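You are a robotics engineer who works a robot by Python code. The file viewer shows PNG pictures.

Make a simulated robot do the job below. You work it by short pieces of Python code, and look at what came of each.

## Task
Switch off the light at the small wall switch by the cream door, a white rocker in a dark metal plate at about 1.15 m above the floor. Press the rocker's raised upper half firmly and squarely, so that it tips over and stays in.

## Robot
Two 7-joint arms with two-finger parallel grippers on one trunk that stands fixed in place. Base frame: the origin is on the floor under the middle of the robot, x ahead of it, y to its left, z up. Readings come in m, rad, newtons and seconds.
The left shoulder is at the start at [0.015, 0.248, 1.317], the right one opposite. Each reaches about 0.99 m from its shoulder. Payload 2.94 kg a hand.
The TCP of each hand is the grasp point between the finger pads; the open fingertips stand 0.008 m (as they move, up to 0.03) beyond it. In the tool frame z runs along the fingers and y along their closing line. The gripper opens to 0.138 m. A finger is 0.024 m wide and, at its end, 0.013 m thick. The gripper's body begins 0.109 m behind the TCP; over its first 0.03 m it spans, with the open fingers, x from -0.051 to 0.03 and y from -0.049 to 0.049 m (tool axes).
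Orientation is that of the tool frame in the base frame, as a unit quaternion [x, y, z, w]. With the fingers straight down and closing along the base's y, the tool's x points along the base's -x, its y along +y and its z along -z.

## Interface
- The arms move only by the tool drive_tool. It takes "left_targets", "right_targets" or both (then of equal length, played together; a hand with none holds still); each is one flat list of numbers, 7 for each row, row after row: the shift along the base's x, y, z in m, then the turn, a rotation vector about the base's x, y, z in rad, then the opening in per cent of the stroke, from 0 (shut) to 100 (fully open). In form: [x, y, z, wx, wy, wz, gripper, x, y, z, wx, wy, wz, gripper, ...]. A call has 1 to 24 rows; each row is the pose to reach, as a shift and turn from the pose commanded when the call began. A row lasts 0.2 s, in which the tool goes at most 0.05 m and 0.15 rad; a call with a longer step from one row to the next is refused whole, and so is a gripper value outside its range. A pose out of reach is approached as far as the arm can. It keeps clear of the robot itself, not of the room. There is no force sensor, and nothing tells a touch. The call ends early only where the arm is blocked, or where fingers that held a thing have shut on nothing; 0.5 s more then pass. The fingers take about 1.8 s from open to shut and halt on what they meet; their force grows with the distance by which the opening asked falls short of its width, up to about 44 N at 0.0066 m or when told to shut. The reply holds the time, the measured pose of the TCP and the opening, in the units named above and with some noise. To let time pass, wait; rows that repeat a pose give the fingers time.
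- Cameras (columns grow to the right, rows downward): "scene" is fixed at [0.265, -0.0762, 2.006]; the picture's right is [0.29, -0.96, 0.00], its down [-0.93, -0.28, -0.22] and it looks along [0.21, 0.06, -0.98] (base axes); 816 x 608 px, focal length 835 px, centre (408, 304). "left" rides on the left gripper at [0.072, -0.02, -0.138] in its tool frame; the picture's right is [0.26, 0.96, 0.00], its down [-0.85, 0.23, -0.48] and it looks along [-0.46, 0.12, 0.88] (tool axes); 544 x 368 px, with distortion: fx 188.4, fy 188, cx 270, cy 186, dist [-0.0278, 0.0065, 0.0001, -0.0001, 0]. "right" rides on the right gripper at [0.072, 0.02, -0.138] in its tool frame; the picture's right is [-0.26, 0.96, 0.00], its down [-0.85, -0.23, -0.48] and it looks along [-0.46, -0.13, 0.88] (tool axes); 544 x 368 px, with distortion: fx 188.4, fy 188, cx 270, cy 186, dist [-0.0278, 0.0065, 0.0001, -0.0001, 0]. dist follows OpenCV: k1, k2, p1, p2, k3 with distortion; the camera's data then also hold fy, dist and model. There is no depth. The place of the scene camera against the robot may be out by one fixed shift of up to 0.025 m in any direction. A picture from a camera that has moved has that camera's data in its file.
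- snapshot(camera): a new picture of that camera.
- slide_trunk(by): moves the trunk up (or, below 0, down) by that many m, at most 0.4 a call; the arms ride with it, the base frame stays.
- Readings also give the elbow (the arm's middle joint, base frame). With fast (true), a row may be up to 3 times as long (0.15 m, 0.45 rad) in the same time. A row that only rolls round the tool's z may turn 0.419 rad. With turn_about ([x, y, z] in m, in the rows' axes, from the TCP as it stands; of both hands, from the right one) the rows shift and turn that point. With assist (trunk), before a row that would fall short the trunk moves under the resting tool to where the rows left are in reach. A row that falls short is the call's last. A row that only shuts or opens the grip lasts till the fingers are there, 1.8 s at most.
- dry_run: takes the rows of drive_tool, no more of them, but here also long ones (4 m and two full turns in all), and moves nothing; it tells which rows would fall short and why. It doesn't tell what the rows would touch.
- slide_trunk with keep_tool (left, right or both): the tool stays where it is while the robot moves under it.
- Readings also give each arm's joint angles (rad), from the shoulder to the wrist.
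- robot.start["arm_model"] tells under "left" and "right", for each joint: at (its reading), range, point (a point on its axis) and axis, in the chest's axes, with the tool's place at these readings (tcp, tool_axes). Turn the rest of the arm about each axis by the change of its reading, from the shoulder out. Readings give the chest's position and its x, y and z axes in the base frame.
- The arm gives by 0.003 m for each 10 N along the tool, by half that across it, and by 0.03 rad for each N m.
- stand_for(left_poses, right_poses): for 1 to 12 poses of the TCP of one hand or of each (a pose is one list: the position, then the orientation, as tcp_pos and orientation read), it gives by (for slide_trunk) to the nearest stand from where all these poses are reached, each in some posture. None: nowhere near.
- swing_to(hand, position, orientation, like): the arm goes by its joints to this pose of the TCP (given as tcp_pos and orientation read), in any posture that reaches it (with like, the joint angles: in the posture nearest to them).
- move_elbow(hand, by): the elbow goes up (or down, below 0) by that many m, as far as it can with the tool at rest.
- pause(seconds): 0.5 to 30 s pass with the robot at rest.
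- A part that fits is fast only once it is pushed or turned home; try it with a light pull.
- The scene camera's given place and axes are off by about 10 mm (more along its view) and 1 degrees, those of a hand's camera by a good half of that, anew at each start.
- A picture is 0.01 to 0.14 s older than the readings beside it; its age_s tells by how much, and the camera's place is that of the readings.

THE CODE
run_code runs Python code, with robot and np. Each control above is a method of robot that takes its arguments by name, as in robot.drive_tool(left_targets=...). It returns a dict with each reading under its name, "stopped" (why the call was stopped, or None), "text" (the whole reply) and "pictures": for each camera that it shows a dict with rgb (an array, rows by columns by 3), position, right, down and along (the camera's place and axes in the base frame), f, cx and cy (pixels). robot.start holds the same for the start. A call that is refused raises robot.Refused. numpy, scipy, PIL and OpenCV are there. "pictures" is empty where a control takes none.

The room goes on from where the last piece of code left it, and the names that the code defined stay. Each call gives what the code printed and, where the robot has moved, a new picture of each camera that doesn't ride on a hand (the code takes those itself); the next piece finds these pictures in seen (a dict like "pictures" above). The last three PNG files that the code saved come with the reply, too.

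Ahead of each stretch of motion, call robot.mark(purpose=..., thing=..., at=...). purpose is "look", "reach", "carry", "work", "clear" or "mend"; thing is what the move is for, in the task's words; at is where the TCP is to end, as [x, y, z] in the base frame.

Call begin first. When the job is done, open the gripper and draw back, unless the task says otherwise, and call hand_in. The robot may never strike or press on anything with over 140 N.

Request:
begin()

```text
The code runs in /workdir/runs/start0.
time_s: 0.0
left_tcp_pos: [0.0479, 0.3399, 0.4809]
left_orientation: [0.064, 0.997, 0.013, 0.05]
left_grip_width: 0.1377
left_joint angles: [-0.663, 0.194, -0.281, 1.44, 0.009, -0.646, 0.024]
left_elbow: [-0.1975, 0.2913, 1.0116]
right_tcp_pos: [0.5759, -0.4196, 1.3422]
right_orientation: [-0.001, 1.0, 0.0, 0.0]
right_grip_width: 0.1381
right_joint angles: [1.939, 0.07, 1.511, 1.522, 1.319, 2.011, 1.843]
right_elbow: [0.3985, -0.1503, 1.446]
trunk travel left (down, up): [-0.484, 0.25]
chest position: [0.0082, 0.0001, 1.3126]
chest axes: [[0.9997, 0.0, -0.0238], [0.0, 1.0, 0.0], [0.0238, 0.0, 0.9997]]
at 0 s; pictures: scene
```

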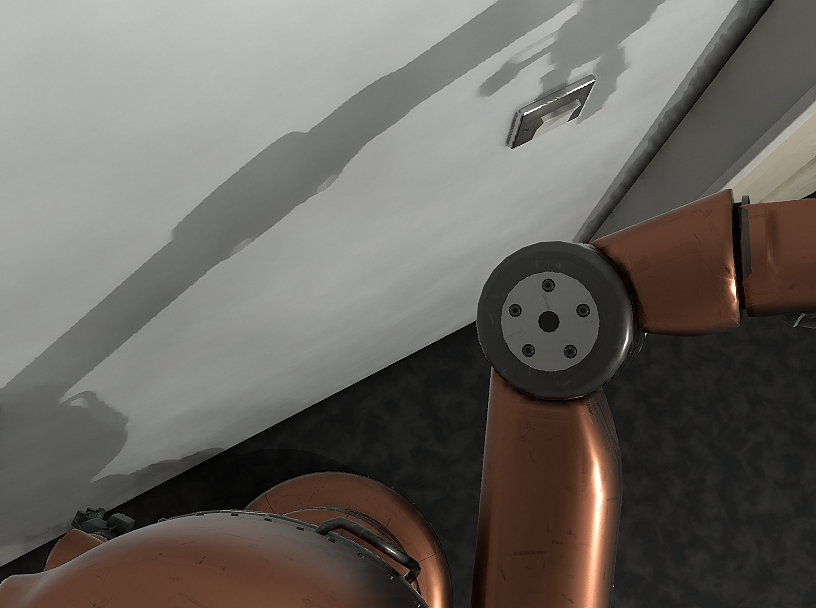

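```python
from PIL import Image
import json
print({k:(v if k not in('pictures',) else None) for k,v in robot.start.items()})
P={}
for c in ['scene','left','right']:
    r=robot.snapshot(camera=c)
    p=r['pictures'][c]; P[c]=p
    print(c,{k:v for k,v in p.items() if k!='rgb'})
Image.fromarray(P['left']['rgb']).resize((1088,736),Image.LANCZOS).save('l.png')
Image.fromarray(P['right']['rgb']).resize((1088,736),Image.LANCZOS).save('r.png')
Image.fromarray(P['scene']['rgb'][50:180,480:630]).resize((1200,1040),Image.BICUBIC).save('s.png')
```

```text
{'stopped': None, 'text': 'time_s: 0.0\nleft_tcp_pos: [0.0479, 0.3399, 0.4809]\nleft_orientation: [0.064, 0.997, 0.013, 0.05]\nleft_grip_width: 0.1377\nleft_joint angles: [-0.663, 0.194, -0.281, 1.44, 0.009, -0.646, 0.024]\nleft_elbow: [-0.1975, 0.2913, 1.0116]\nright_tcp_pos: [0.5759, -0.4196, 1.3422]\nright_orientation: [-0.001, 1.0, 0.0, 0.0]\nright_grip_width: 0.1381\nright_joint angles: [1.939, 0.07, 1.511, 1.522, 1.319, 2.011, 1.843]\nright_elbow: [0.3985, -0.1503, 1.446]\ntrunk travel left (down, up): [-0.484, 0.25]\nchest position: [0.0082, 0.0001, 1.3126]\nchest axes: [[0.9997, 0.0, -0.0238], [0.0, 1.0, 0.0], [0.0238, 0.0, 0.9997]]', 'time_s': 0.0, 'left_tcp_pos': [0.0479, 0.3399, 0.4809], 'left_orientation': [0.064, 0.997, 0.013, 0.05], 'left_grip_width': 0.1377, 'left_joint angles': [-0.663, 0.194, -0.281, 1.44, 0.009, -0.646, 0.024], 'left_elbow': [-0.1975, 0.2913, 1.0116], 'right_tcp_pos': [0.5759, -0.4196, 1.3422], 'right_orientation': [-0.001, 1.0, 0.0, 0.0], 'right_grip_width': 0.1381, 'right_joint angles': [1.939, 0.07, 1.511, 1.522, 1.319, 2.011, 1.843], 'right_elbow': [0.3985, -0.1503, 1.446], 'trunk travel left (down, up)': [-0.484, 0.25], 'chest position': [0.0082, 0.0001, 1.3126], 'chest axes': [[0.9997, 0.0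, -0.0238], [0.0, 1.0, 0.0], [0.0238, 0.0, 0.9997]], 'pictures': None, 'arm_model': {'left': {'at': [-0.66323, 0.19391, -0.281, 1.44059, 0.0082, -0.6456, 0.02443], 'range': [[-1.15192, 2.96706], [-0.40143, 2.56563], [-2.56563, 2.56563], [0.03491, 2.51327], [-2.86234, 2.86234], [-2.00713, 2.00713], [-3.00197, 3.00197]], 'point': [[0.0198, 0.1749, 0.0001], [0.0063, 0.2475, 0.0046], [-0.0624, 0.2621, -0.083], [-0.1982, 0.2933, -0.3073], [-0.1444, 0.2892, -0.4089], [0.0274, 0.3356, -0.5757], [0.0342, 0.3366, -0.6303]], 'axis': [[0.0, -0.9553, -0.2955], [0.7881, 0.1819, -0.588], [0.612, -0.1304, 0.78], [-0.1559, -0.9869, -0.0427], [-0.6893, 0.0777, 0.7203], [-0.15, -0.988, -0.037], [-0.1242, -0.0183, 0.9921]], 'slides': [False, False, False, False, False, False, False], 'tcp': [0.0593, 0.3403, -0.8307], 'tool_axes': [[-0.9842, 0.1293, -0.1208], [0.126, 0.9914, 0.034], [0.1242, 0.0183, -0.9921]]}, 'right': {'at': [1.93871, 0.07051, 1.51111, 1.5221, 1.31895, 2.00992, 1.84307], 'range': [[-1.15192, 2.96706], [-0.40143, 2.56563], [-2.56563, 2.56563], [0.03491, 2.51327], [-2.86234, 2.86234], [-2.00713, 2.00713], [-3.00197, 3.00197]], 'point': [[0.0198, -0.175, 0.0001], [0.0402, -0.2401, 0.0285], [0.1422, -0.2041, 0.0586], [0.3864, -0.1482, 0.1419], [0.4408, -0.233, 0.1974], [0.5589, -0.4202, 0.3002], [0.5602, -0.4202, 0.2452]], 'axis': [[0.0, -0.9553, 0.2955], [0.3598, -0.2757, -0.8914], [0.9086, 0.3208, 0.2675], [0.3718, -0.3293, -0.868], [0.2343, -0.8714, 0.4309], [0.9626, 0.27, 0.0227], [0.0236, -0.0001, -0.9997]], 'slides': [False, False, False, False, False, False, False], 'tcp': [0.5649, -0.4202, 0.0432], 'tool_axes': [[-0.9997, -0.0012, -0.0236], [-0.0012, 1.0, -0.0001], [0.0236, -0.0001, -0.9997]]}}}
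scene {'position': array([ 0.265 , -0.0762,  2.006 ]), 'right': array([ 0.2873, -0.9578,  0.    ]), 'down': array([-0.9349, -0.2804, -0.2176]), 'along': array([ 0.2084,  0.0625, -0.976 ]), 'f': 835.2, 'cx': 408.0, 'cy': 304.0, 'age_s': 0.063}
left {'position': array([-0.0399,  0.3265,  0.6099]), 'right': array([-0.1366,  0.9906,  0.004 ]), 'down': array([0.8186, 0.1107, 0.5635]), 'along': array([ 0.5578,  0.0803, -0.826 ]), 'f': 188.4, 'cx': 270.0, 'cy': 186.0, 'fy': 188.0, 'dist': array([-0.0278,  0.0065,  0.0001, -0.0001,  0.    ]), 'model': 'radial', 'age_s': 0.036}
right {'position': array([ 0.5034, -0.4015,  1.4807]), 'right': array([ 2.611e-01,  9.653e-01, -5.000e-04]), 'down': array([ 0.8493, -0.2295,  0.4753]), 'along': array([ 0.4587, -0.1247, -0.8798]), 'f': 188.4, 'cx': 270.0, 'cy': 186.0, 'fy': 188.0, 'dist': array([-0.0278,  0.0065,  0.0001, -0.0001,  0.    ]), 'model': 'radial', 'age_s': 0.054}
at 0 s; pictures: l.png, r.png, s.png
```

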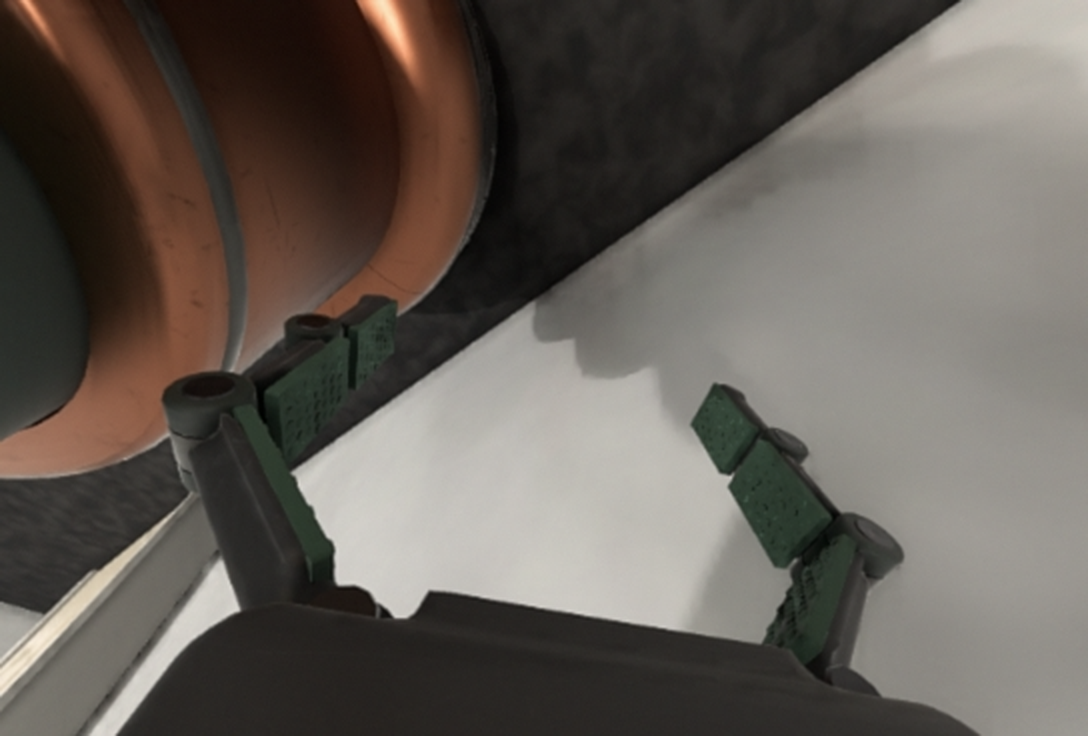

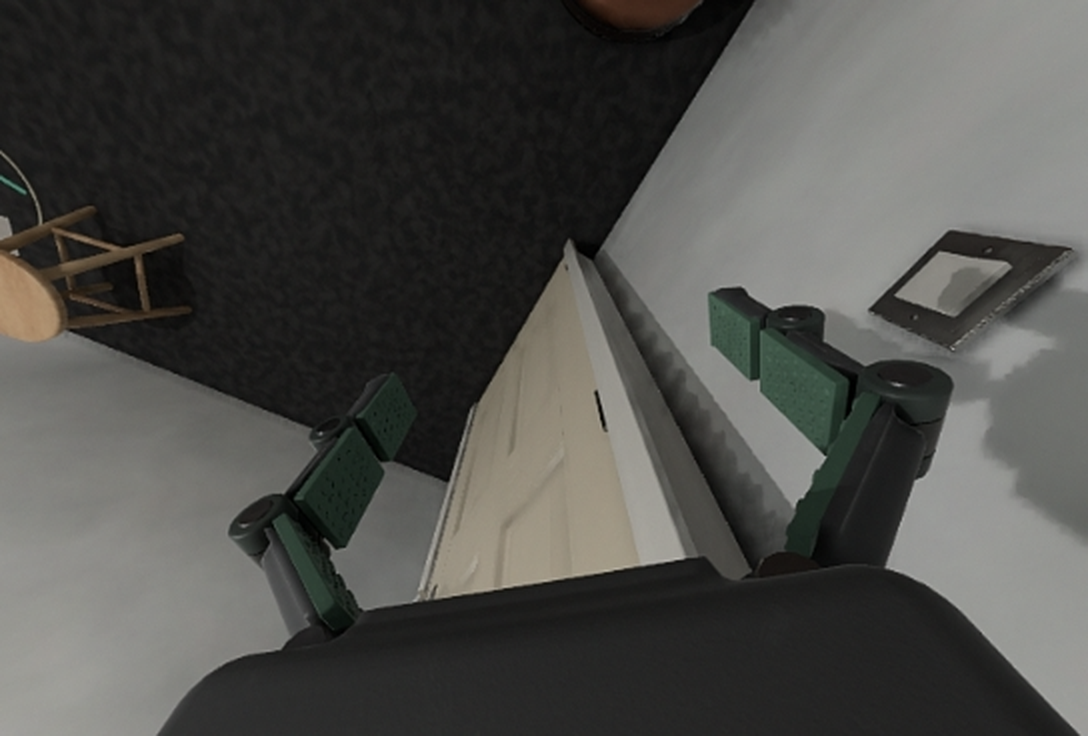

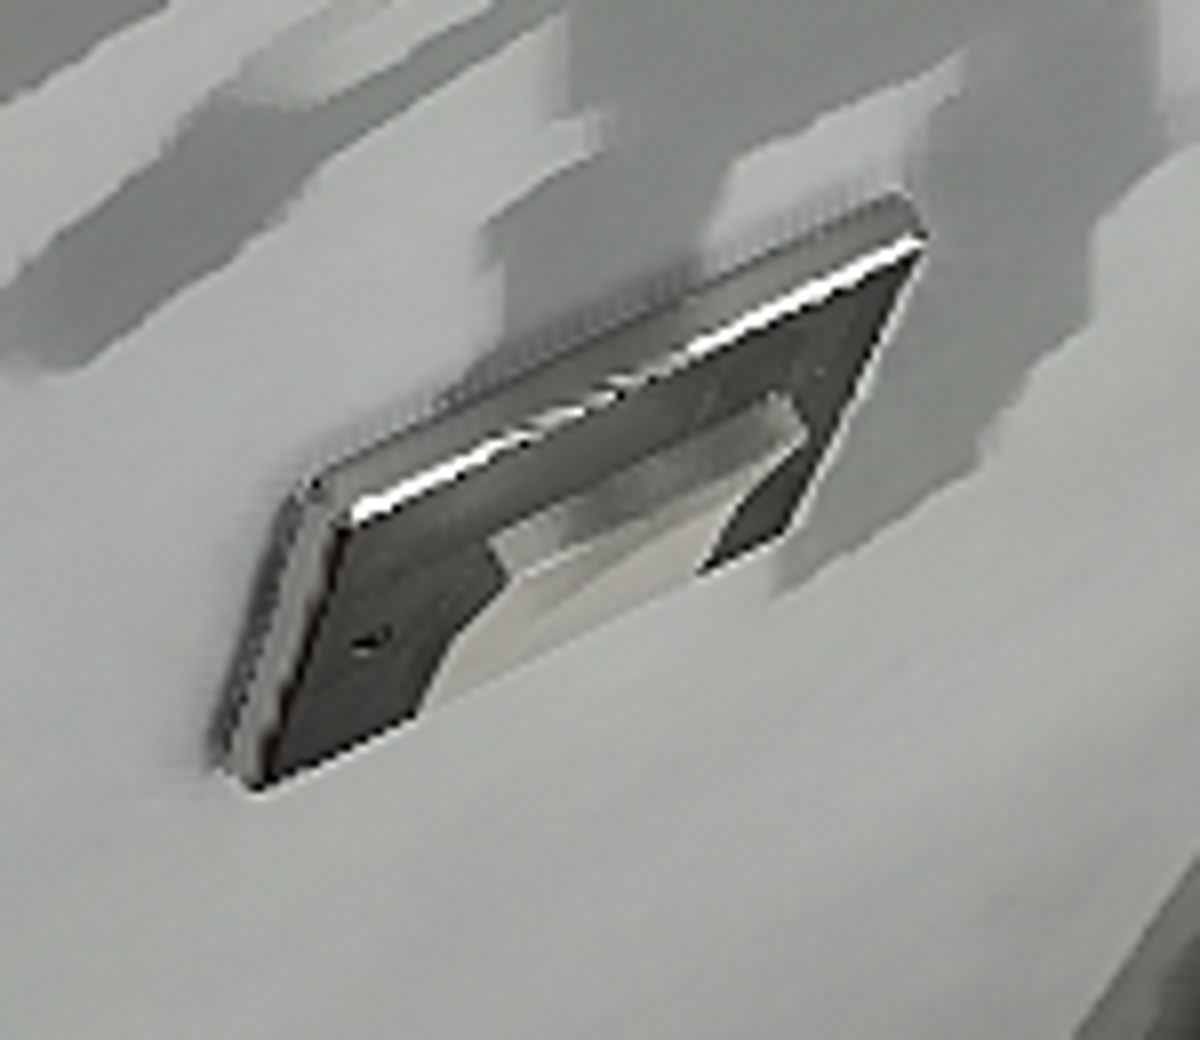

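```python
import cv2
from scipy.spatial.transform import Rotation as Rot
def ray(p,u,v):
    if 'dist' in p:
        K=np.array([[p['f'],0,p['cx']],[0,p['fy'],p['cy']],[0,0,1]])
        x,y=cv2.undistortPoints(np.array([[[u,v]]],float),K,np.array(p['dist']))[0,0]
    else:
        x,y=(u-p['cx'])/p['f'],(v-p['cy'])/p['f']
    d=x*p['right']+y*p['down']+p['along']
    return np.array(p['position']),d/np.linalg.norm(d)
def onz(p,u,v,z=0):
    o,d=ray(p,u,v); return o+d*(z-o[2])/d[2]
def tri(rs):
    A=sum(np.eye(3)-np.outer(d,d) for o,d in rs); b=sum((np.eye(3)-np.outer(d,d))@o for o,d in rs)
    x=np.linalg.solve(A,b)
    return x,[np.linalg.norm(np.cross(x-o,d)) for o,d in rs]
np.set_printoptions(precision=4,suppress=True)
for c,pts in dict(scene=[(160,487),(470,323)],right=[(377,0),(299,126)],left=[(480,0),(150,233)]).items():
    a,b=[onz(P[c],*q) for q in pts]; d=b-a
    print(c,a,b,np.degrees(np.arctan2(d[1],d[0])))
S=lambda x,y:(480+x/8,50+y/8)
cs=dict(TL=(S(345,520),(1074/2,250/2)),TR=(S(925,238),(951/2,351/2)),BR=(S(790,535),(867/2,312/2)),BL=(S(255,795),(948/2,230/2)))
for k,(a,b) in cs.items():
    print(k,tri([ray(P['scene'],*a),ray(P['right'],*b)]))
Image.fromarray(P['right']['rgb'][100:190,420:544]).resize((1240,900),Image.BICUBIC).save('r.png')
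```

```text
scene [0.1048 0.4832 0.    ] [ 0.6913 -0.1068  0.    ] -45.172205532050945
right [0.2297 0.3281 0.    ] [ 0.8291 -0.261   0.    ] -44.502673909202954
left [-0.2296  0.8095  0.    ] [ 0.7183 -0.1447  0.    ] -45.19294643738545
TL (array([ 0.6392, -0.0811,  1.2386]), [np.float64(0.005637142595704689), np.float64(0.005637142595704308)])
TR (array([ 0.698 , -0.14  ,  1.2375]), [np.float64(0.005180235842535915), np.float64(0.005180235842536155)])
BR (array([ 0.6961, -0.1403,  1.1562]), [np.float64(0.005069181493441968), np.float64(0.005069181493441768)])
BL (array([ 0.6383, -0.0808,  1.1544]), [np.float64(0.005880764672113016), np.float64(0.005880764672112924)])
at 0 s; pictures: r.png
```

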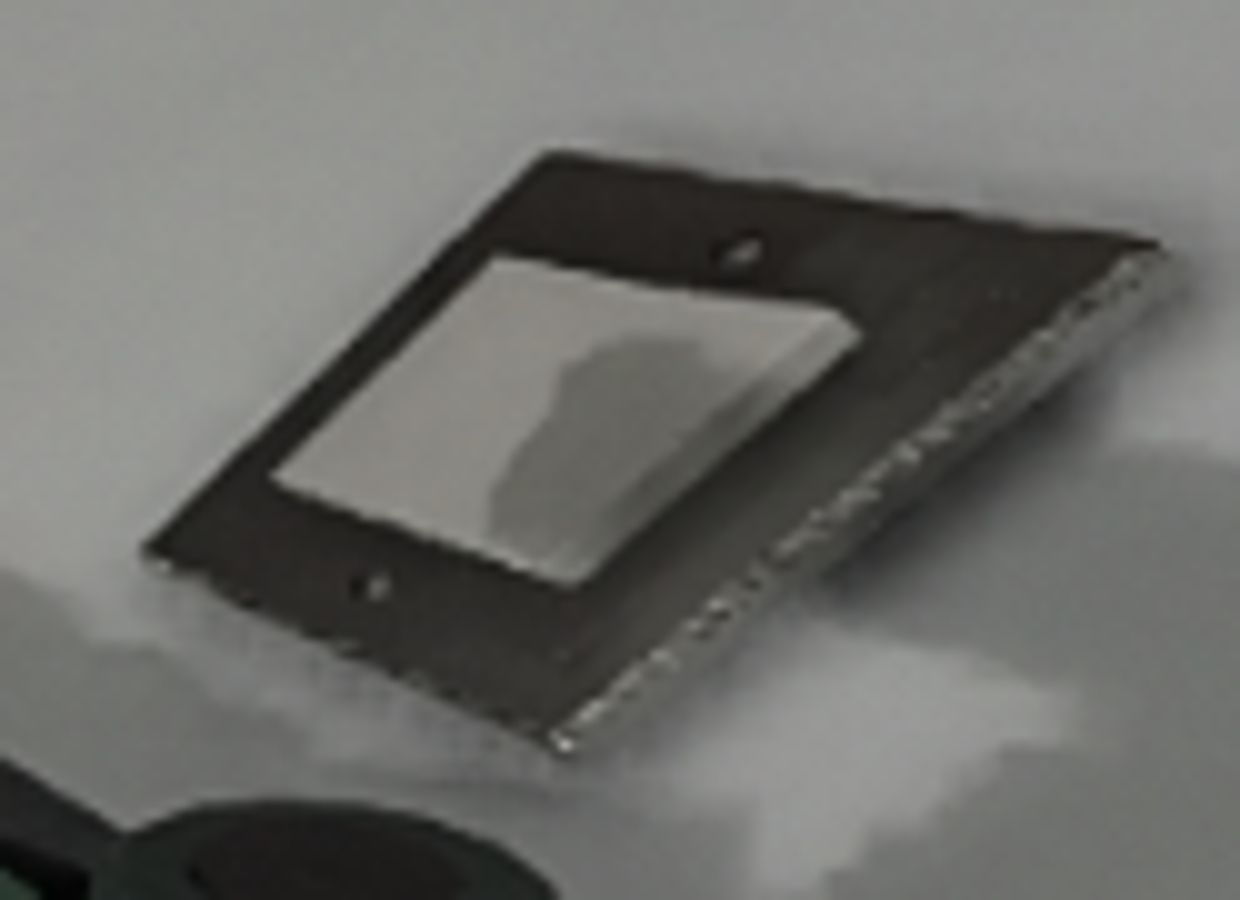

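```python
n=np.array([1,1,0])/2**.5; t=np.array([1,-1,0])/2**.5; Z=np.array([0,0,1.])
C=np.array([0.668,-0.1105,1.196])
p0=np.array(robot.start['right_tcp_pos']); R0=Rot.from_quat(robot.start['right_orientation'])
def Rt(roll):
    x=-Z; y=np.cross(n,x)
    return Rot.from_rotvec(n*roll)*Rot.from_matrix(np.c_[x,y,n])
pre=C-0.13*n+0.012*Z
for roll in [0,45,-45,90,-90]:
    R1=Rt(np.radians(roll)); w=(R1*R0.inv()).as_rotvec()
    N=16
    rows=[]
    for i in range(1,N+1):
        s=i/N; rows+=list((pre-p0)*s)+list(w*s)+[100*(1-s)]
    r=robot.dry_run(right_targets=[float(x) for x in rows])
    print(roll,np.linalg.norm(w),R1.as_matrix()[:,0],r['text'])
```

```text
0 1.7170574571787984 [ 0.  0. -1.] right hand would fall short: row 14, 15, 16 (row 14: joint 3, 6 at its end (1 is at the shoulder); short by 0.018 m and 0.122 rad; another posture of the arm reaches the last pose; with assist the robot looks for a place from which the rows are in reach)
45 1.5707973267938968 [-0.5     0.5    -0.7071] right hand would fall short: row 14, 15, 16 (row 14: joint 3, 6 at its end (1 is at the shoulder); short by 0.017 m and 0.105 rad; another posture of the arm reaches the last pose; with assist the robot looks for a place from which the rows are in reach)
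-45 2.0932407873963244 [ 0.5    -0.5    -0.7071] right hand would fall short: row 13, 14, 15, 16 (row 13: joint 3, 6 at its end (1 is at the shoulder); short by 0.005 m and 0.052 rad; another posture of the arm reaches the last pose; with assist the robot looks for a place from which the rows are in reach)
90 1.7184870830075578 [-0.7071  0.7071 -0.    ] right hand would fall short: row 14, 15, 16 (row 14: joint 3, 6 at its end (1 is at the shoulder); short by 0.018 m and 0.122 rad; another posture of the arm reaches the last pose; with assist the robot looks for a place from which the rows are in reach)
-90 2.5922072015300577 [ 0.7071 -0.7071 -0.    ] right hand would fall short: row 13, 14, 15, 16 (row 13: joint 3, 5, 6 at its end (1 is at the shoulder); short by 0.01 m and 0.087 rad; another posture of the arm reaches the last pose; with assist the robot looks for a place from which the rows are in reach)
at 0 s; pictures: scene
```

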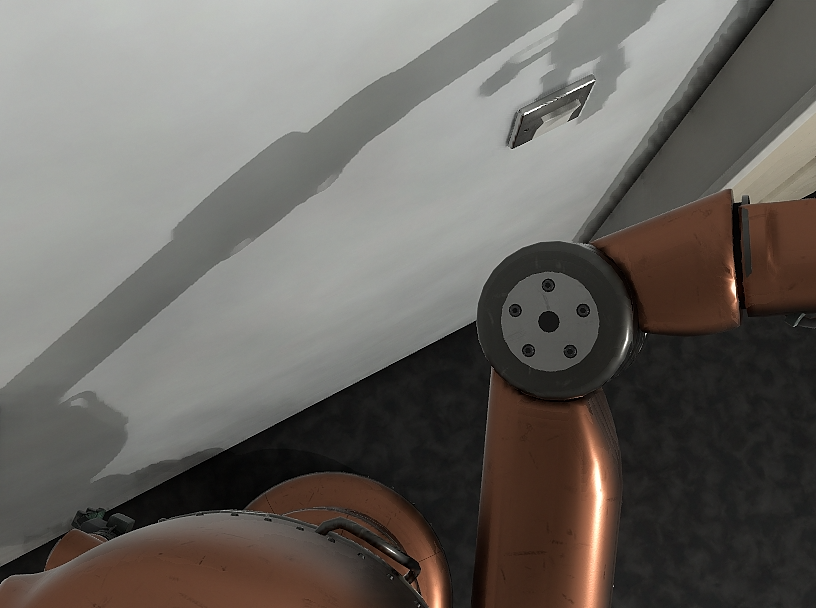

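```python
from scipy.optimize import least_squares
M=robot.start['arm_model']['right']
q0=np.array(M['at']); rng=np.array(M['range'])
cp=np.array(robot.start['chest position']); CA=np.array(robot.start['chest axes']).T
def fk(q):
    R=np.eye(3); T=np.zeros(3); pts=[]
    for i in range(7):
        p=np.array(M['point'][i]); a=np.array(M['axis'][i]); a=a/np.linalg.norm(a)
        pts.append(R@p+T)
        Ri=Rot.from_rotvec(a*(q[i]-q0[i])).as_matrix()
        T=T+R@(p-Ri@p); R=R@Ri
    tcp=R@np.array(M['tcp'])+T; Rm=R@np.array(M['tool_axes']).T
    return CA@tcp+cp, CA@Rm, np.array([CA@p+cp for p in pts])
print(fk(q0))
CA2=CA.copy()
print(CA@np.array(M['tcp'])+cp, CA.T@np.array(M['tcp'])+cp)
```

```text
(array([ 0.574 , -0.4201,  1.3423]), array([[-1.    , -0.0012, -0.0002],
       [-0.0012,  1.    , -0.0001],
       [ 0.0002, -0.0001, -1.    ]]), array([[ 0.028 , -0.1749,  1.3122],
       [ 0.0491, -0.24  ,  1.3401],
       [ 0.1518, -0.204 ,  1.3678],
       [ 0.3979, -0.1481,  1.4453],
       [ 0.4536, -0.2329,  1.4994],
       [ 0.5741, -0.4201,  1.5994],
       [ 0.5741, -0.4201,  1.5444]]))
[ 0.574  -0.4201  1.3423] [ 0.5719 -0.4201  1.3692]
at 0 s; pictures: none, as the robot has not moved
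```

```python
def ik(p,R,qs,wreg=1e-3):
    def f(q):
        a,b,_=fk(q)
        return np.r_[a-p,0.3*Rot.from_matrix(b@R.as_matrix().T).as_rotvec(),wreg*(q-qs)]
    s=least_squares(f,np.clip(qs,rng[:,0]+.06,rng[:,1]-.06),bounds=(rng[:,0]+.05,rng[:,1]-.05))
    return s.x,np.linalg.norm(s.fun[:6])
rs=np.random.RandomState(0)
for roll in [0,90,180,-90]:
    R1=Rt(np.radians(roll)); sols=[]
    for k in range(40):
        q,e=ik(pre,R1,rs.uniform(rng[:,0],rng[:,1]))
        if e<1e-3 and all(np.linalg.norm(q-s)>0.35 for s in sols): sols.append(q)
    sols.sort(key=lambda q:np.linalg.norm(q-q0))
    print('roll',roll)
    for q in sols[:7]:
        path=[fk(q0+(q-q0)*s) for s in np.linspace(0,1,21)]
        tc=np.array([a[0] for a in path]); d=(pre-p0)/np.linalg.norm(pre-p0)
        print(q.round(2),'d',round(np.linalg.norm(q-q0),2),'elbow',path[-1][2][3].round(2),'max n',(tc@n).max().round(3),'dev',np.linalg.norm(np.cross(tc-p0,d),axis=1).max().round(3),'minz',tc[:,2].min().round(3))
```

```text
roll 0
[ 0.18  1.14 -0.38  2.27  0.63 -0.13  0.48] d 3.91 elbow [ 0.1  -0.58  1.15] max n 0.269 dev 0.392 minz 1.208
[ 0.19  1.09 -0.34  2.01 -0.82  0.19  1.91] d 3.96 elbow [ 0.11 -0.57  1.14] max n 0.27 dev 0.431 minz 1.208
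[ 0.15  1.07 -0.28  2.31  0.9  -0.23  0.2 ] d 3.99 elbow [ 0.1  -0.57  1.13] max n 0.267 dev 0.357 minz 1.208
[ 0.13  0.81 -0.07  2.33  1.16 -0.53 -0.14] d 4.17 elbow [ 0.1  -0.52  1.06] max n 0.264 dev 0.27 minz 1.208
[ 0.18  0.38  0.18  2.34  1.19 -1.   -0.36] d 4.42 elbow [ 0.12 -0.39  0.98] max n 0.264 dev 0.18 minz 1.208
[ 0.8   1.59 -1.03  2.35  2.08  0.34 -0.63] d 4.5 elbow [ 0.15 -0.61  1.34] max n 0.308 dev 0.511 minz 1.208
[ 0.53  1.52 -0.66  2.32  2.32  0.19 -0.88] d 4.6 elbow [ 0.14 -0.61  1.3 ] max n 0.29 dev 0.425 minz 1.208
roll 90
[ 0.18  1.14 -0.38  2.28  0.64 -0.13  2.04] d 3.67 elbow [ 0.1  -0.58  1.15] max n 0.269 dev 0.391 minz 1.208
[ 0.13  0.81 -0.07  2.33  1.16 -0.54  1.43] d 3.7 elbow [ 0.1  -0.52  1.06] max n 0.264 dev 0.269 minz 1.208
[ 0.2   1.18 -0.46  2.18  0.08 -0.01  2.59] d 3.84 elbow [ 0.11 -0.59  1.17] max n 0.272 dev 0.426 minz 1.208
[ 0.17  0.41  0.16  2.33  1.19 -0.97  1.22] d 3.87 elbow [ 0.12 -0.4   0.98] max n 0.264 dev 0.183 minz 1.208
[ 1.09  1.62 -1.39  2.36  1.99  0.45  1.05] d 3.97 elbow [ 0.16 -0.6   1.37] max n 0.325 dev 0.584 minz 1.208
[ 0.21  1.17 -0.45  2.11 -0.28  0.06  2.95] d 4.0 elbow [ 0.11 -0.58  1.16] max n 0.272 dev 0.435 minz 1.208
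[ 0.33 -0.02  0.44  2.34  1.11 -1.44  1.03] d 4.12 elbow [ 0.17 -0.25  0.96] max n 0.264 dev 0.144 minz 1.208
roll 180
[ 0.43  1.45 -0.47  2.24  2.81  0.06  1.78] d 3.83 elbow [ 0.13 -0.61  1.28] max n 0.286 dev 0.357 minz 1.208
[ 0.13  0.73 -0.02  2.33  1.18 -0.62  2.95] d 3.86 elbow [ 0.1  -0.5   1.04] max n 0.264 dev 0.249 minz 1.208
[ 1.09  1.62 -1.39  2.36  1.99  0.45  2.62] d 3.97 elbow [ 0.16 -0.6   1.38] max n 0.325 dev 0.584 minz 1.208
[ 0.24  0.17  0.3   2.34  1.16 -1.23  2.69] d 4.03 elbow [ 0.14 -0.32  0.96] max n 0.264 dev 0.158 minz 1.208
[ 0.65 -0.35  0.83  2.34  0.94 -1.86  2.39] d 4.28 elbow [ 0.24 -0.12  1.02] max n 0.266 dev 0.13 minz 1.208
[-1.1   2.4   0.63  2.25  1.91  0.86  2.91] d 4.33 elbow [ 0.21 -0.53  1.48] max n 0.264 dev 0.625 minz 1.208
[ 0.23  0.3   0.33  1.96 -1.72  1.08 -0.8 ] d 4.65 elbow [ 0.14 -0.36  0.97] max n 0.264 dev 0.351 minz 1.208
roll -90
[ 0.27  0.18  0.42  1.97 -1.79  1.21  0.75] d 3.96 elbow [ 0.15 -0.32  0.96] max n 0.264 dev 0.344 minz 1.208
[ 0.21  0.4   0.26  1.96 -1.66  0.98  0.79] d 3.99 elbow [ 0.13 -0.4   0.98] max n 0.264 dev 0.359 minz 1.208
[ 0.18  1.05 -0.29  2.   -0.96  0.24  0.46] d 4.21 elbow [ 0.11 -0.57  1.13] max n 0.269 dev 0.427 minz 1.208
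[ 0.21  1.17 -0.46  2.13 -0.2   0.04 -0.27] d 4.37 elbow [ 0.11 -0.58  1.16] max n 0.272 dev 0.433 minz 1.208
[ 0.2   1.18 -0.46  2.18  0.05 -0.   -0.52] d 4.45 elbow [ 0.11 -0.59  1.17] max n 0.272 dev 0.427 minz 1.208
[ 0.16  1.11 -0.33  2.3   0.78 -0.18 -1.25] d 4.78 elbow [ 0.1  -0.58  1.14] max n 0.268 dev 0.375 minz 1.208
[ 0.67  1.53 -0.84  2.02 -2.17 -0.25  2.07] d 5.18 elbow [ 0.15 -0.61  1.32] max n 0.331 dev 0.6 minz 1.208
at 0 s; pictures: none, as the robot has not moved
```

```python
R1=Rt(np.radians(90))
q1,e=ik(pre,R1,np.array([0.22,0.25,0.26,2.34,1.17,-1.15,1.15])); print(q1,e)
fr=onz(P['right'],285,119); print('frame foot',fr,fr@n,fr@t)
for s in np.linspace(0,1,11):
    a,b,pts=fk(q0+(q1-q0)*s)
    ext=np.array([a+b@np.array(v) for v in [(0,.09,.01),(0,-.09,.01),(.1,.02,-.13)]])
    print(round(s,1),a,'n',round(a@n,3),'t',round(a@t,3),'ext n',(ext@n).max().round(3),'elbow',pts[3],round(pts[3]@n,3),'wrist',pts[5])
print(R1.as_quat(),pre)
print(ik(C+0.012*Z,R1,q1))
```

```text
[ 0.2178  0.2437  0.2579  2.3359  1.1708 -1.1467  1.1513] 2.9417306344329692e-08
frame foot [ 0.7513 -0.3528  0.    ] 0.28178982557381155 0.7806820948773957
0.0 [ 0.574  -0.4201  1.3423] n 0.109 t 0.703 ext n 0.172 elbow [ 0.3979 -0.1481  1.4453] 0.177 wrist [ 0.5741 -0.4201  1.5994]
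0.1 [ 0.5435 -0.5554  1.3165] n -0.008 t 0.777 ext n 0.051 elbow [ 0.4157 -0.1718  1.3884] 0.172 wrist [ 0.5619 -0.4554  1.5526]
0.2 [ 0.4944 -0.6639  1.3406] n -0.12 t 0.819 ext n -0.082 elbow [ 0.4232 -0.1958  1.3293] 0.161 wrist [ 0.5453 -0.4793  1.5122]
0.3 [ 0.4508 -0.7271  1.4057] n -0.195 t 0.833 ext n -0.131 elbow [ 0.4202 -0.2196  1.2694] 0.142 wrist [ 0.5275 -0.4923  1.4766]
0.4 [ 0.4334 -0.736   1.4895] n -0.214 t 0.827 ext n -0.143 elbow [ 0.4066 -0.2428  1.2105] 0.116 wrist [ 0.5106 -0.4951  1.4434]
0.5 [ 0.4519 -0.692   1.5624] n -0.17 t 0.809 ext n -0.113 elbow [ 0.3827 -0.2648  1.1542] 0.083 wrist [ 0.4951 -0.4892  1.4105]
0.6 [ 0.5008 -0.6065  1.5962] n -0.075 t 0.783 ext n 0.008 elbow [ 0.349  -0.2852  1.102 ] 0.045 wrist [ 0.4806 -0.4763  1.3755]
0.7 [ 0.5617 -0.4969  1.5726] n 0.046 t 0.749 ext n 0.135 elbow [ 0.3063 -0.3035  1.0554] 0.002 wrist [ 0.4654 -0.4579  1.3374]
0.8 [ 0.6088 -0.3823  1.4888] n 0.16 t 0.701 ext n 0.236 elbow [ 0.2556 -0.3193  1.0161] -0.045 wrist [ 0.4474 -0.4355  1.2959]
0.9 [ 0.6184 -0.28    1.3587] n 0.239 t 0.635 ext n 0.286 elbow [ 0.1981 -0.3324  0.985 ] -0.095 wrist [ 0.4243 -0.4106  1.2521]
1.0 [ 0.5761 -0.2024  1.208 ] n 0.264 t 0.55 ext n 0.274 elbow [ 0.1353 -0.3424  0.9635] -0.146 wrist [ 0.3943 -0.3842  1.208 ]
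[0.2706 0.6533 0.6533 0.2706] [ 0.5761 -0.2024  1.208 ]
(array([ 0.4239,  0.1115,  0.0716,  2.0979,  0.9203, -1.0589,  1.136 ]), np.float64(2.226655290557003e-06))
at 0 s; pictures: none, as the robot has not moved
```

```python
from scipy.spatial.transform import Slerp
def mkpath(R1,pre,bp,bw,N=18):
    w=(R1*R0.inv()).as_rotvec(); out=[]
    for i in range(1,N+1):
        s=i/N; b=4*s*(1-s)
        out.append((p0+(pre-p0)*s+b*np.array(bp), Rot.from_rotvec(b*np.array(bw))*Rot.from_rotvec(w*s)*R0))
    return out
def torows(path,pa,Ra,g):
    rows=[]
    for i,(p,R) in enumerate(path):
        rows+=list(p-pa)+list((R*Ra.inv()).as_rotvec())+[g[i] if np.ndim(g) else g]
    return [float(x) for x in rows]
def sim(path):
    q=q0.copy(); es=[]
    for p,R in path:
        q,e=ik(p,R,q,wreg=1e-2); es.append(e)
    return q,max(es)
tail=[(pre+n*d,R1) for d in (0.04,0.08,0.12)]
for bp,bw in [((0,0,0),(0,0,0)),((0,-.06,0),(0,0,0)),((0,-.06,0),(0,0,-.6)),((0.04,-.06,0),(0,-.3,-.5)),((0.0,-.1,0),(-.4,-.3,0)),((0.0,-.1,-.04),(-.6,0,0)),((0,0,-.08),(0,0,0)),((-.06,-.06,0),(0,0,0)),((0,-.15,0.03),(-.7,-.3,0))]:
    path=mkpath(R1,pre,bp,bw)+tail
    r=robot.dry_run(right_targets=torows(path,p0,R0,100))
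    q,e=sim(path[:-3])
    print(bp,bw,q.round(2),round(e,4),r['text'][:150])
print(r.keys())
```

```text
(0, 0, 0) (0, 0, 0) [ 2.02 -0.32  2.52  2.21  2.81  1.96  2.52] 0.0993 right hand would fall short: row 15, 16, 17, 18, 19, 20, 21 (row 15: joint 3, 6 at its end (1 is at the shoulder); short by 0.008 m and 0.052 rad; ano
(0, -0.06, 0) (0, 0, 0) [ 2.02 -0.32  2.52  2.21  2.81  1.96  2.51] 0.0993 right hand would fall short: row 15, 16, 17, 18, 19, 20, 21 (row 15: joint 3, 6 at its end (1 is at the shoulder); short by 0.003 m and 0.017 rad; ano
(0, -0.06, 0) (0, 0, -0.6) [ 2.02 -0.32  2.52  2.21  2.81  1.96  2.52] 0.0993 right hand would fall short: row 15, 16, 17, 18, 19, 20, 21 (row 15: joint 3, 6 at its end (1 is at the shoulder); short by 0.004 m and 0.017 rad; ano
(0.04, -0.06, 0) (0, -0.3, -0.5) [ 2.02 -0.32  2.52  2.21  2.81  1.96  2.52] 0.0993 right hand would fall short: row 14, 15, 16, 17, 18, 19, 20, 21 (row 14: joint 3, 6 at its end (1 is at the shoulder); short by 0.003 m and 0.017 rad;
(0.0, -0.1, 0) (-0.4, -0.3, 0) [ 2.02 -0.32  2.52  2.21  2.81  1.96  2.51] 0.0993 right hand would fall short: row 16, 17, 18, 19, 20, 21 (row 16: joint 3, 6 at its end (1 is at the shoulder); short by 0.017 m and 0.087 rad; another
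(0.0, -0.1, -0.04) (-0.6, 0, 0) [ 2.02 -0.32  2.52  2.21  2.81  1.96  2.51] 0.0993 right hand would fall short: row 17, 18, 19, 20, 21 (row 17: joint 3, 6 at its end (1 is at the shoulder); short by 0.027 m and 0.175 rad; another pos
(0, 0, -0.08) (0, 0, 0) [ 2.02 -0.32  2.52  2.21  2.81  1.96  2.52] 0.0993 right hand would fall short: row 15, 16, 17, 18, 19, 20, 21 (row 15: joint 3, 6 at its end (1 is at the shoulder); short by 0.014 m and 0.105 rad; ano
(-0.06, -0.06, 0) (0, 0, 0) [ 2.02 -0.32  2.52  2.21  2.81  1.96  2.51] 0.0993 right hand would fall short: row 15, 16, 17, 18, 19, 20, 21 (row 15: joint 3, 6 at its end (1 is at the shoulder); short by 0.003 m and 0.017 rad; ano
(0, -0.15, 0.03) (-0.7, -0.3, 0) [ 2.02 -0.32  2.52  2.21  2.81  1.96  2.51] 0.0993 right hand would fall short: row 17, 18, 19, 20, 21 (row 17: joint 3, 6 at its end (1 is at the shoulder); short by 0.034 m and 0.175 rad; another pos
dict_keys(['stopped', 'text', 'right hand would fall short', 'pictures'])
at 0 s; pictures: scene
```

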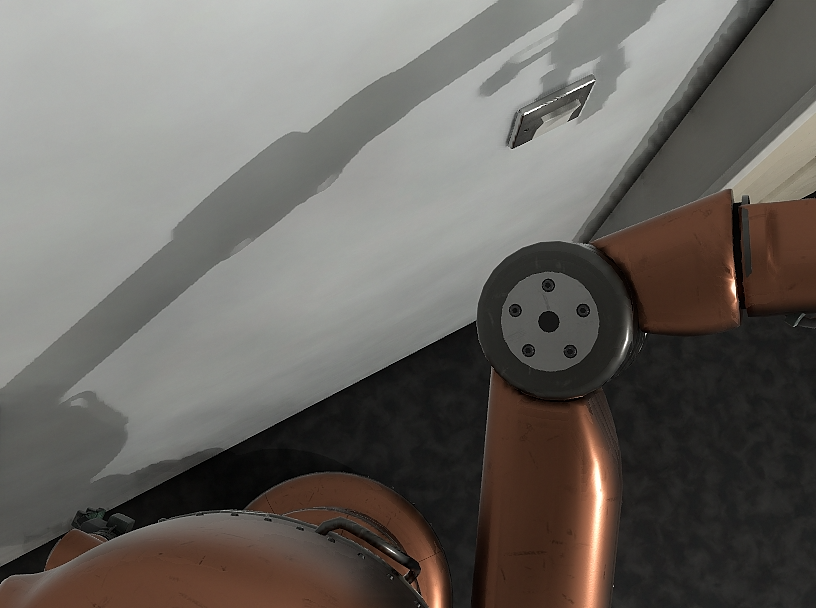

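```python
from scipy.optimize import minimize
import time
AX=np.array(M['axis']); AX/=np.linalg.norm(AX,axis=1)[:,None]; PT=np.array(M['point'])
KK=[np.array([[0,-a[2],a[1]],[a[2],0,-a[0]],[-a[1],a[0],0]]) for a in AX]
def fkb(Q):
    Q=np.atleast_2d(Q); m=len(Q); R=np.tile(np.eye(3),(m,1,1)); T=np.zeros((m,3)); pts=[]
    for i in range(7):
        pts.append(R@PT[i]+T); d=(Q[:,i]-q0[i])[:,None,None]
        Ri=np.eye(3)+np.sin(d)*KK[i]+(1-np.cos(d))*(KK[i]@KK[i])
        T=T+np.einsum('mij,mj->mi',R,PT[i]-Ri@PT[i]); R=R@Ri
    return (R@np.array(M['tcp'])+T)@CA.T+cp, CA@R@np.array(M['tool_axes']).T, np.stack(pts,1)@CA.T+cp
def segdev(tc):
    a,b=tc[0],tc[-1]; d=b-a; s=np.clip((tc-a)@d/(d@d+1e-9),0,1)
    return np.linalg.norm(tc-a-s[:,None]*d,axis=1).max()
ss=np.linspace(0,1,16)[:,None]
def leg(a,b):
    tc,R,pts=fkb(a+(b-a)*ss)
    L=np.linalg.norm(np.diff(tc,axis=0),axis=1).sum()
    A=np.linalg.norm(np.diff(R,axis=0).reshape(-1,9),axis=1).sum()/2**.5
    return L,A,segdev(tc),(tc@n).max(),min(tc[0,2],tc[-1,2])-tc[:,2].min()
print('direct',leg(q0,q1))
for qs in [[0.18,1.14,-0.38,2.28,0.64,-0.13,2.04],[0.13,0.81,-0.07,2.33,1.16,-0.54,1.43],[0.17,0.41,0.16,2.33,1.19,-0.97,1.22],[0.33,-0.02,0.44,2.34,1.11,-1.44,1.03],[0.53,1.52,-0.66,2.32,2.32,0.19,0.7],[1.09,1.62,-1.39,2.36,1.99,0.45,1.05]]:
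    qe,e=ik(pre,R1,np.array(qs))
    def cost(qm):
        c=0
        for a,b in((q0,qm),(qm,qe)):
            L,A,dv,mn,sk=leg(a,b)
            c+=L+0.08*A+0.04*np.linalg.norm(b-a)+50*max(0,dv-.14)**2+100*max(0,mn-.27)**2+100*max(0,sk-.03)**2
        return c
    s=minimize(cost,(q0+qe)/2,method='L-BFGS-B',bounds=list(zip(rng[:,0]+.15,rng[:,1]-.15)),options=dict(maxiter=60))
    a,b,pts=fk(s.x)
    print(qe.round(2),'via',s.x.round(2),round(s.fun,3),'\n  tcp',a,'z',b[:,2],'elbow',pts[3],'\n  ',np.array(leg(q0,s.x)),np.array(leg(s.x,qe)),'direct',np.array(leg(q0,qe)))
```

```text
direct (np.float64(1.265476111203167), np.float64(4.6679569355887605), np.float64(0.37711280407784203), np.float64(0.264212018294545), np.float64(0.0))
[ 0.18  1.14 -0.38  2.28  0.64 -0.13  2.04] via [ 0.26 -0.25 -0.33  1.68  0.64  1.33  1.71] 1.276 
  tcp [ 0.5318 -0.2143  1.2143] z [ 0.2272 -0.6648  0.7116] elbow [ 0.136  -0.1402  0.9679] 
   [0.4838 2.6991 0.131  0.2246 0.    ] [0.2058 2.0806 0.0858 0.2807 0.    ] direct [1.6478 4.9477 0.5242 0.2662 0.    ]
[ 0.13  0.81 -0.07  2.33  1.16 -0.54  1.43] via [ 0.46 -0.25 -0.14  1.77  0.91  1.26  1.49] 1.264 
  tcp [ 0.5758 -0.2857  1.2696] z [ 0.1969 -0.8169  0.5421] elbow [ 0.2    -0.1367  0.9941] 
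   [0.4035 2.4559 0.1253 0.2051 0.    ] [0.2956 2.2131 0.0926 0.2776 0.    ] direct [1.5132 4.7762 0.4719 0.2642 0.    ]
[ 0.17  0.41  0.16  2.33  1.19 -0.97  1.22] via [ 0.84 -0.25  0.22  1.53  0.92  1.38  1.54] 1.262 
  tcp [ 0.6203 -0.3612  1.3128] z [-0.0251 -0.9298  0.3673] elbow [ 0.2998 -0.1218  1.073 ] 
   [0.2746 2.1232 0.0952 0.1832 0.    ] [0.4277 2.4894 0.1034 0.2784 0.    ] direct [1.3368 4.6931 0.4054 0.2642 0.    ]
[ 0.33 -0.02  0.44  2.34  1.11 -1.44  1.03] via [ 1.23 -0.25  0.68  1.34  0.88  1.48  1.59] 1.268 
  tcp [ 0.6316 -0.4226  1.3399] z [-0.2051 -0.9774  0.0515] elbow [ 0.3647 -0.0988  1.1834] 
   [0.1632 1.7412 0.0666 0.1478 0.0178] [0.5398 2.8609 0.1197 0.2802 0.    ] direct [1.158  4.6359 0.3355 0.2642 0.    ]
[ 0.53  1.52 -0.66  2.32  2.32  0.19  0.7 ] via [ 0.64  0.27 -0.5   1.67  1.36  1.86  1.31] 1.478 
  tcp [ 0.5891 -0.336   1.242 ] z [ 0.0734 -0.8623  0.5009] elbow [ 0.2789 -0.3072  1.0313] 
   [0.4447 2.3889 0.1434 0.179  0.    ] [0.3879 2.2991 0.1442 0.2968 0.    ] direct [1.7579 4.8501 0.563  0.2926 0.    ]
[ 1.09  1.62 -1.39  2.36  1.99  0.45  1.05] via [ 1.21  0.69 -1.09  0.22  1.37  1.86  2.05] 1.741 
  tcp [ 0.6742 -0.5414  1.4314] z [-0.0472  0.1259  0.9909] elbow [ 0.3855 -0.3901  1.2438] 
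   [0.4215 3.3096 0.1468 0.1088 0.    ] [0.6064 1.7931 0.1467 0.294  0.    ] direct [1.8913 5.0095 0.6395 0.3219 0.    ]
at 0 s; pictures: none, as the robot has not moved
```

```python
qa=np.array([2.02,-0.32,2.5,2.21,2.8,1.95,2.5])
for dz in [-.45,-.35,-.25,-.15,0,.1,.18,.25]:
    for d in (0.13,0.06,0.02):
        q,e=ik(C-d*n+(0.012-dz)*Z,Rt(np.radians(45)),qa)
        print(dz,d,q.round(2),round(e,4),fk(q)[2][3]+dz*Z)
```

```text
-0.45 0.13 [2.65 0.01 2.19 1.99 2.27 1.96 2.19] 0.0 [ 0.234  -0.0664  1.1737]
-0.45 0.06 [ 2.41 -0.15  2.    1.85  2.6   1.96  2.46] 0.0 [ 0.2915 -0.0337  1.0934]
-0.45 0.02 [ 2.41 -0.17  2.04  1.78  2.63  1.85  2.48] 0.0 [ 0.2903 -0.0256  1.0861]
-0.35 0.13 [2.65 0.03 2.38 2.19 2.24 1.96 1.9 ] 0.0 [ 0.2376 -0.0692  1.2728]
-0.35 0.06 [ 2.47 -0.17  2.27  2.06  2.55  1.96  2.15] 0.0 [ 0.2782 -0.0193  1.1942]
-0.35 0.02 [ 2.31 -0.28  2.12  1.96  2.74  1.93  2.34] 0.0 [ 0.3025 -0.0024  1.1359]
-0.25 0.13 [2.59 0.06 2.52 2.3  2.24 1.96 1.66] 0.0135 [ 0.262  -0.0821  1.3615]
-0.25 0.06 [ 2.46 -0.14  2.52  2.18  2.55  1.96  1.86] 0.0008 [ 0.2859 -0.0258  1.2919]
-0.25 0.02 [ 2.28 -0.31  2.33  2.07  2.79  1.96  2.11] 0.0 [0.3043 0.0066 1.2156]
-0.15 0.13 [2.45 0.02 2.52 2.33 2.24 1.96 1.57] 0.0583 [ 0.2999 -0.0768  1.4208]
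-0.15 0.06 [ 2.26 -0.31  2.52  2.19  2.8   1.96  1.88] 0.0307 [0.311  0.0048 1.3041]
-0.15 0.02 [ 2.23 -0.3   2.52  2.11  2.81  1.96  1.89] 0.0099 [0.3171 0.0012 1.297 ]
0 0.13 [ 2.02 -0.32  2.52  2.21  2.81  1.96  1.73] 0.0993 [ 0.3447 -0.0124  1.3839]
0 0.06 [ 1.99 -0.31  2.52  2.07  2.81  1.96  1.74] 0.0662 [ 0.3494 -0.0173  1.3762]
0 0.02 [ 1.97 -0.3   2.52  1.98  2.81  1.96  1.75] 0.0546 [ 0.3531 -0.0215  1.3715]
0.1 0.13 [ 1.8  -0.28  2.52  2.04  2.81  1.96  1.61] 0.111 [ 0.3705 -0.0457  1.4195]
0.1 0.06 [ 1.78 -0.27  2.52  1.9   2.81  1.96  1.62] 0.0822 [ 0.3722 -0.0492  1.4138]
0.1 0.02 [ 1.77 -0.27  2.52  1.82  2.81  1.96  1.63] 0.0732 [ 0.3739 -0.0524  1.4101]
0.18 0.13 [ 1.6  -0.22  2.52  1.83  2.81  1.96  1.51] 0.1118 [ 0.3829 -0.0839  1.4387]
0.18 0.06 [ 1.59 -0.22  2.52  1.71  2.81  1.96  1.52] 0.0869 [ 0.3827 -0.0848  1.4357]
0.18 0.02 [ 1.58 -0.22  2.52  1.64  2.81  1.96  1.53] 0.0813 [ 0.3827 -0.0859  1.4338]
0.25 0.13 [ 1.4  -0.16  2.52  1.6   2.81  1.96  1.42] 0.1044 [ 0.3823 -0.1264  1.4486]
0.25 0.06 [ 1.41 -0.17  2.52  1.5   2.81  1.96  1.44] 0.0857 [ 0.3813 -0.1218  1.4503]
0.25 0.02 [ 1.42 -0.17  2.52  1.45  2.81  1.96  1.45] 0.0856 [ 0.3808 -0.1191  1.4516]
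at 0 s; pictures: none, as the robot has not moved
```

```python
qe,e=ik(pre,R1,np.array([0.17,0.41,0.16,2.33,1.19,-0.97,1.22]))
qm=np.array([0.78,-0.15,0.2,1.6,0.95,1.3,1.5])
print(np.array(leg(q0,qm)),np.array(leg(qm,qe)))
a,b,pts=fk(qm); print(a,pts[3])
assert leg(q0,qm)[2]<.17 and leg(qm,qe)[2]<.17 and leg(qm,qe)[3]<.29
robot.mark(purpose='reach',thing='wall switch rocker',at=[float(x) for x in pre])
r=robot.swing_to(hand='right',position=a.tolist(),orientation=Rot.from_matrix(b).as_quat().tolist(),like=qm.tolist())
print(r['text'])
qn=np.array(r['right_joint angles'])
lg=leg(qn,qe); print(lg)
if r['stopped'] is None and lg[2]<.19 and lg[3]<.295:
    r=robot.swing_to(hand='right',position=pre.tolist(),orientation=R1.as_quat().tolist(),like=qe.tolist())
    print(r['text'])
rr=robot.snapshot(camera='right'); P1=rr['pictures']['right']
Image.fromarray(P1['rgb']).resize((1088,736),Image.LANCZOS).save('r.png')
```

```text
[0.3111 2.2186 0.1307 0.1451 0.0102] [0.4218 2.4066 0.1066 0.277  0.    ]
[ 0.6105 -0.4052  1.3312] [ 0.2985 -0.1618  1.0554]
Traceback (most recent call last):
  File "code10", line 8, in <module>
    r=robot.swing_to(hand='right',position=a.tolist(),orientation=Rot.from_matrix(b).as_quat().tolist(),like=qm.tolist())
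Refused: it found no way there; nothing moved
at 0 s; pictures: scene
```

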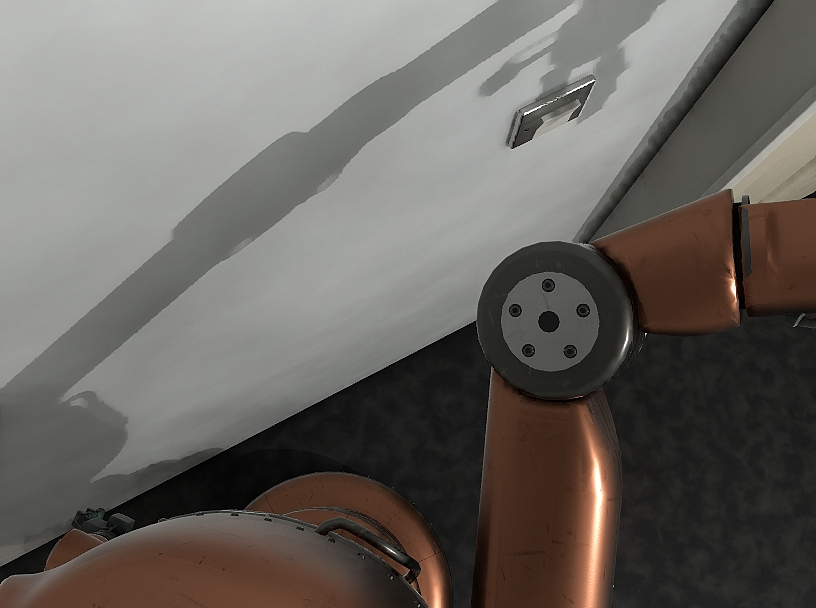

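```python
cands=[]
for q2min in (0.05,0.2,0.35):
  for qs in [[0.13,0.81,-0.07,2.33,1.16,-0.54,1.43],[0.17,0.41,0.16,2.33,1.19,-0.97,1.22],[0.22,0.25,0.26,2.34,1.17,-1.15,1.15]]:
    qe,e=ik(pre,R1,np.array(qs))
    def cost(qm):
        c=0
        for a,b in((q0,qm),(qm,qe)):
            L,A,dv,mn,sk=leg(a,b)
            c+=L+0.15*A+0.04*np.linalg.norm(b-a)+100*max(0,dv-.13)**2+100*max(0,mn-.27)**2+100*max(0,sk-.01)**2
        return c
    bd=list(zip(rng[:,0]+.15,rng[:,1]-.15)); bd[1]=(q2min,2)
    s=minimize(cost,(q0+qe)/2,method='L-BFGS-B',bounds=bd,options=dict(maxiter=100))
    a,b,pts=fk(s.x); cands.append((s.x,qe))
    print(len(cands)-1,qe.round(2),'via',s.x.round(2),round(s.fun,3),'\n  tcp',a,'z',b[:,2],'elbow',pts[3],'\n  ',np.array(leg(q0,s.x)),np.array(leg(s.x,qe)))
print(robot.stand_for(right_poses=[pre.tolist()+R1.as_quat().tolist(),(C+0.012*Z).tolist()+R1.as_quat().tolist()])['text'])
```

```text
0 [ 0.13  0.81 -0.07  2.33  1.16 -0.54  1.43] via [ 0.85  0.05 -0.11  1.31  1.05  1.73  1.58] 1.634 
  tcp [ 0.624  -0.3567  1.3057] z [-0.1657 -0.841   0.515 ] elbow [ 0.3307 -0.219   1.0769] 
   [0.3143 2.2014 0.1039 0.1891 0.    ] [0.4294 2.4341 0.1073 0.2777 0.    ]
1 [ 0.17  0.41  0.16  2.33  1.19 -0.97  1.22] via [1.05 0.05 0.19 1.2  1.09 1.76 1.58] 1.639 
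  tcp [ 0.6302 -0.4325  1.3368] z [-0.3107 -0.9105  0.2726] elbow [ 0.3745 -0.2083  1.1415] 
   [0.2149 1.9135 0.0948 0.1398 0.    ] [0.5246 2.7239 0.12   0.2807 0.    ]
2 [ 0.22  0.24  0.26  2.34  1.17 -1.15  1.15] via [0.99 0.07 0.85 1.45 1.33 0.51 1.49] 1.885 
  tcp [ 0.7201 -0.6608  1.3296] z [ 0.3089 -0.8885  0.3392] elbow [ 0.3629 -0.2418  1.1187] 
   [0.4065 2.2697 0.11   0.1088 0.0235] [0.6028 2.3544 0.133  0.2665 0.    ]
3 [ 0.13  0.81 -0.07  2.33  1.16 -0.54  1.43] via [ 0.93  0.2  -0.16  1.16  1.13  1.86  1.61] 1.659 
  tcp [ 0.6313 -0.4033  1.319 ] z [-0.2773 -0.7961  0.5379] elbow [ 0.3572 -0.2644  1.1109] 
   [0.2988 2.1936 0.1165 0.1613 0.    ] [0.4581 2.4694 0.1057 0.2788 0.    ]
4 [ 0.17  0.41  0.16  2.33  1.19 -0.97  1.22] via [1.12 0.2  0.13 1.09 1.2  1.84 1.59] 1.687 
  tcp [ 0.6313 -0.4736  1.3696] z [-0.3882 -0.884   0.2605] elbow [ 0.3946 -0.2526  1.1788] 
   [0.216  1.8855 0.085  0.1115 0.    ] [0.5534 2.7798 0.1319 0.2839 0.    ]
5 [ 0.22  0.24  0.26  2.34  1.17 -1.15  1.15] via [1.3  0.2  0.31 1.02 1.26 1.83 1.62] 1.719 
  tcp [ 0.6424 -0.4975  1.4061] z [-0.3783 -0.9248  0.0394] elbow [ 0.4157 -0.2384  1.2434] 
   [0.1873 1.6668 0.0562 0.1088 0.    ] [0.6087 2.9762 0.1344 0.2863 0.    ]
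6 [ 0.13  0.81 -0.07  2.33  1.16 -0.54  1.43] via [ 0.96  0.35 -0.17  1.1   1.22  1.86  1.64] 1.702 
  tcp [ 0.6316 -0.4728  1.3475] z [-0.3363 -0.7531  0.5654] elbow [ 0.367  -0.3143  1.1375] 
   [0.3021 2.2242 0.1306 0.1123 0.    ] [0.4916 2.4774 0.121  0.2785 0.    ]
7 [ 0.17  0.41  0.16  2.33  1.19 -0.97  1.22] via [1.16 0.35 0.01 1.21 1.42 1.83 1.55] 1.778 
  tcp [ 0.6301 -0.5037  1.4336] z [-0.3271 -0.9199  0.2163] elbow [ 0.4008 -0.2989  1.2058] 
   [0.2702 1.8628 0.0855 0.1088 0.    ] [0.5668 2.8005 0.1393 0.2883 0.    ]
8 [ 0.22  0.24  0.26  2.34  1.17 -1.15  1.15] via [0.81 0.35 0.04 1.41 1.19 1.49 1.49] 1.842 
  tcp [ 0.6113 -0.5353  1.3838] z [-0.205  -0.7673  0.6075] elbow [ 0.3315 -0.3353  1.0933] 
   [0.3839 2.3403 0.1312 0.1088 0.0032] [0.5174 2.3706 0.1419 0.2857 0.    ]
by: 0.0
at 0 s; pictures: scene
```

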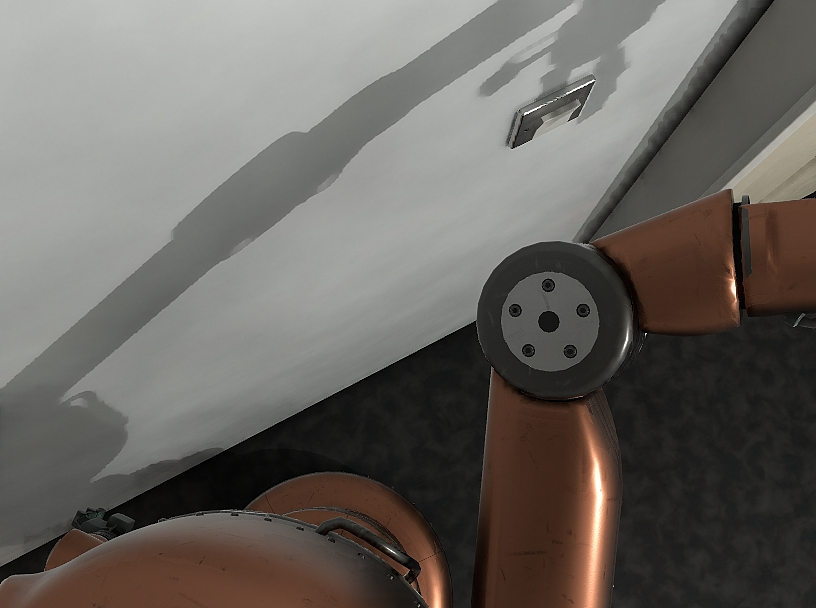

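```python
qe=cands[1][1]
qm=np.array([1.0,0.16,0.13,1.25,1.13,1.7,1.57])
print(np.array(leg(q0,qm)),np.array(leg(qm,qe)))
a,b,pts=fk(qm); print(a,pts[3])
assert leg(q0,qm)[2]<.17 and leg(qm,qe)[2]<.17 and leg(qm,qe)[3]<.29
robot.mark(purpose='reach',thing='wall switch rocker',at=[float(x) for x in pre])
r=robot.swing_to(hand='right',position=a.tolist(),orientation=Rot.from_matrix(b).as_quat().tolist(),like=qm.tolist())
print(r['text'])
qn=np.array(r['right_joint angles'])
lg=leg(qn,qe); print(lg)
if r['stopped'] is None and lg[2]<.19 and lg[3]<.295:
    r=robot.swing_to(hand='right',position=pre.tolist(),orientation=R1.as_quat().tolist(),like=qe.tolist())
    print(r['text'])
rr=robot.snapshot(camera='right'); P1=rr['pictures']['right']
Image.fromarray(P1['rgb']).resize((1088,736),Image.LANCZOS).save('r.png')
```

```text
[0.2562 2.0084 0.1047 0.1088 0.0003] [0.5183 2.6477 0.1299 0.2813 0.    ]
[ 0.6236 -0.4733  1.3613] [ 0.3717 -0.2514  1.1331]
Traceback (most recent call last):
  File "code12", line 8, in <module>
    r=robot.swing_to(hand='right',position=a.tolist(),orientation=Rot.from_matrix(b).as_quat().tolist(),like=qm.tolist())
Refused: it found no way there; nothing moved
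at 0 s; pictures: scene
```

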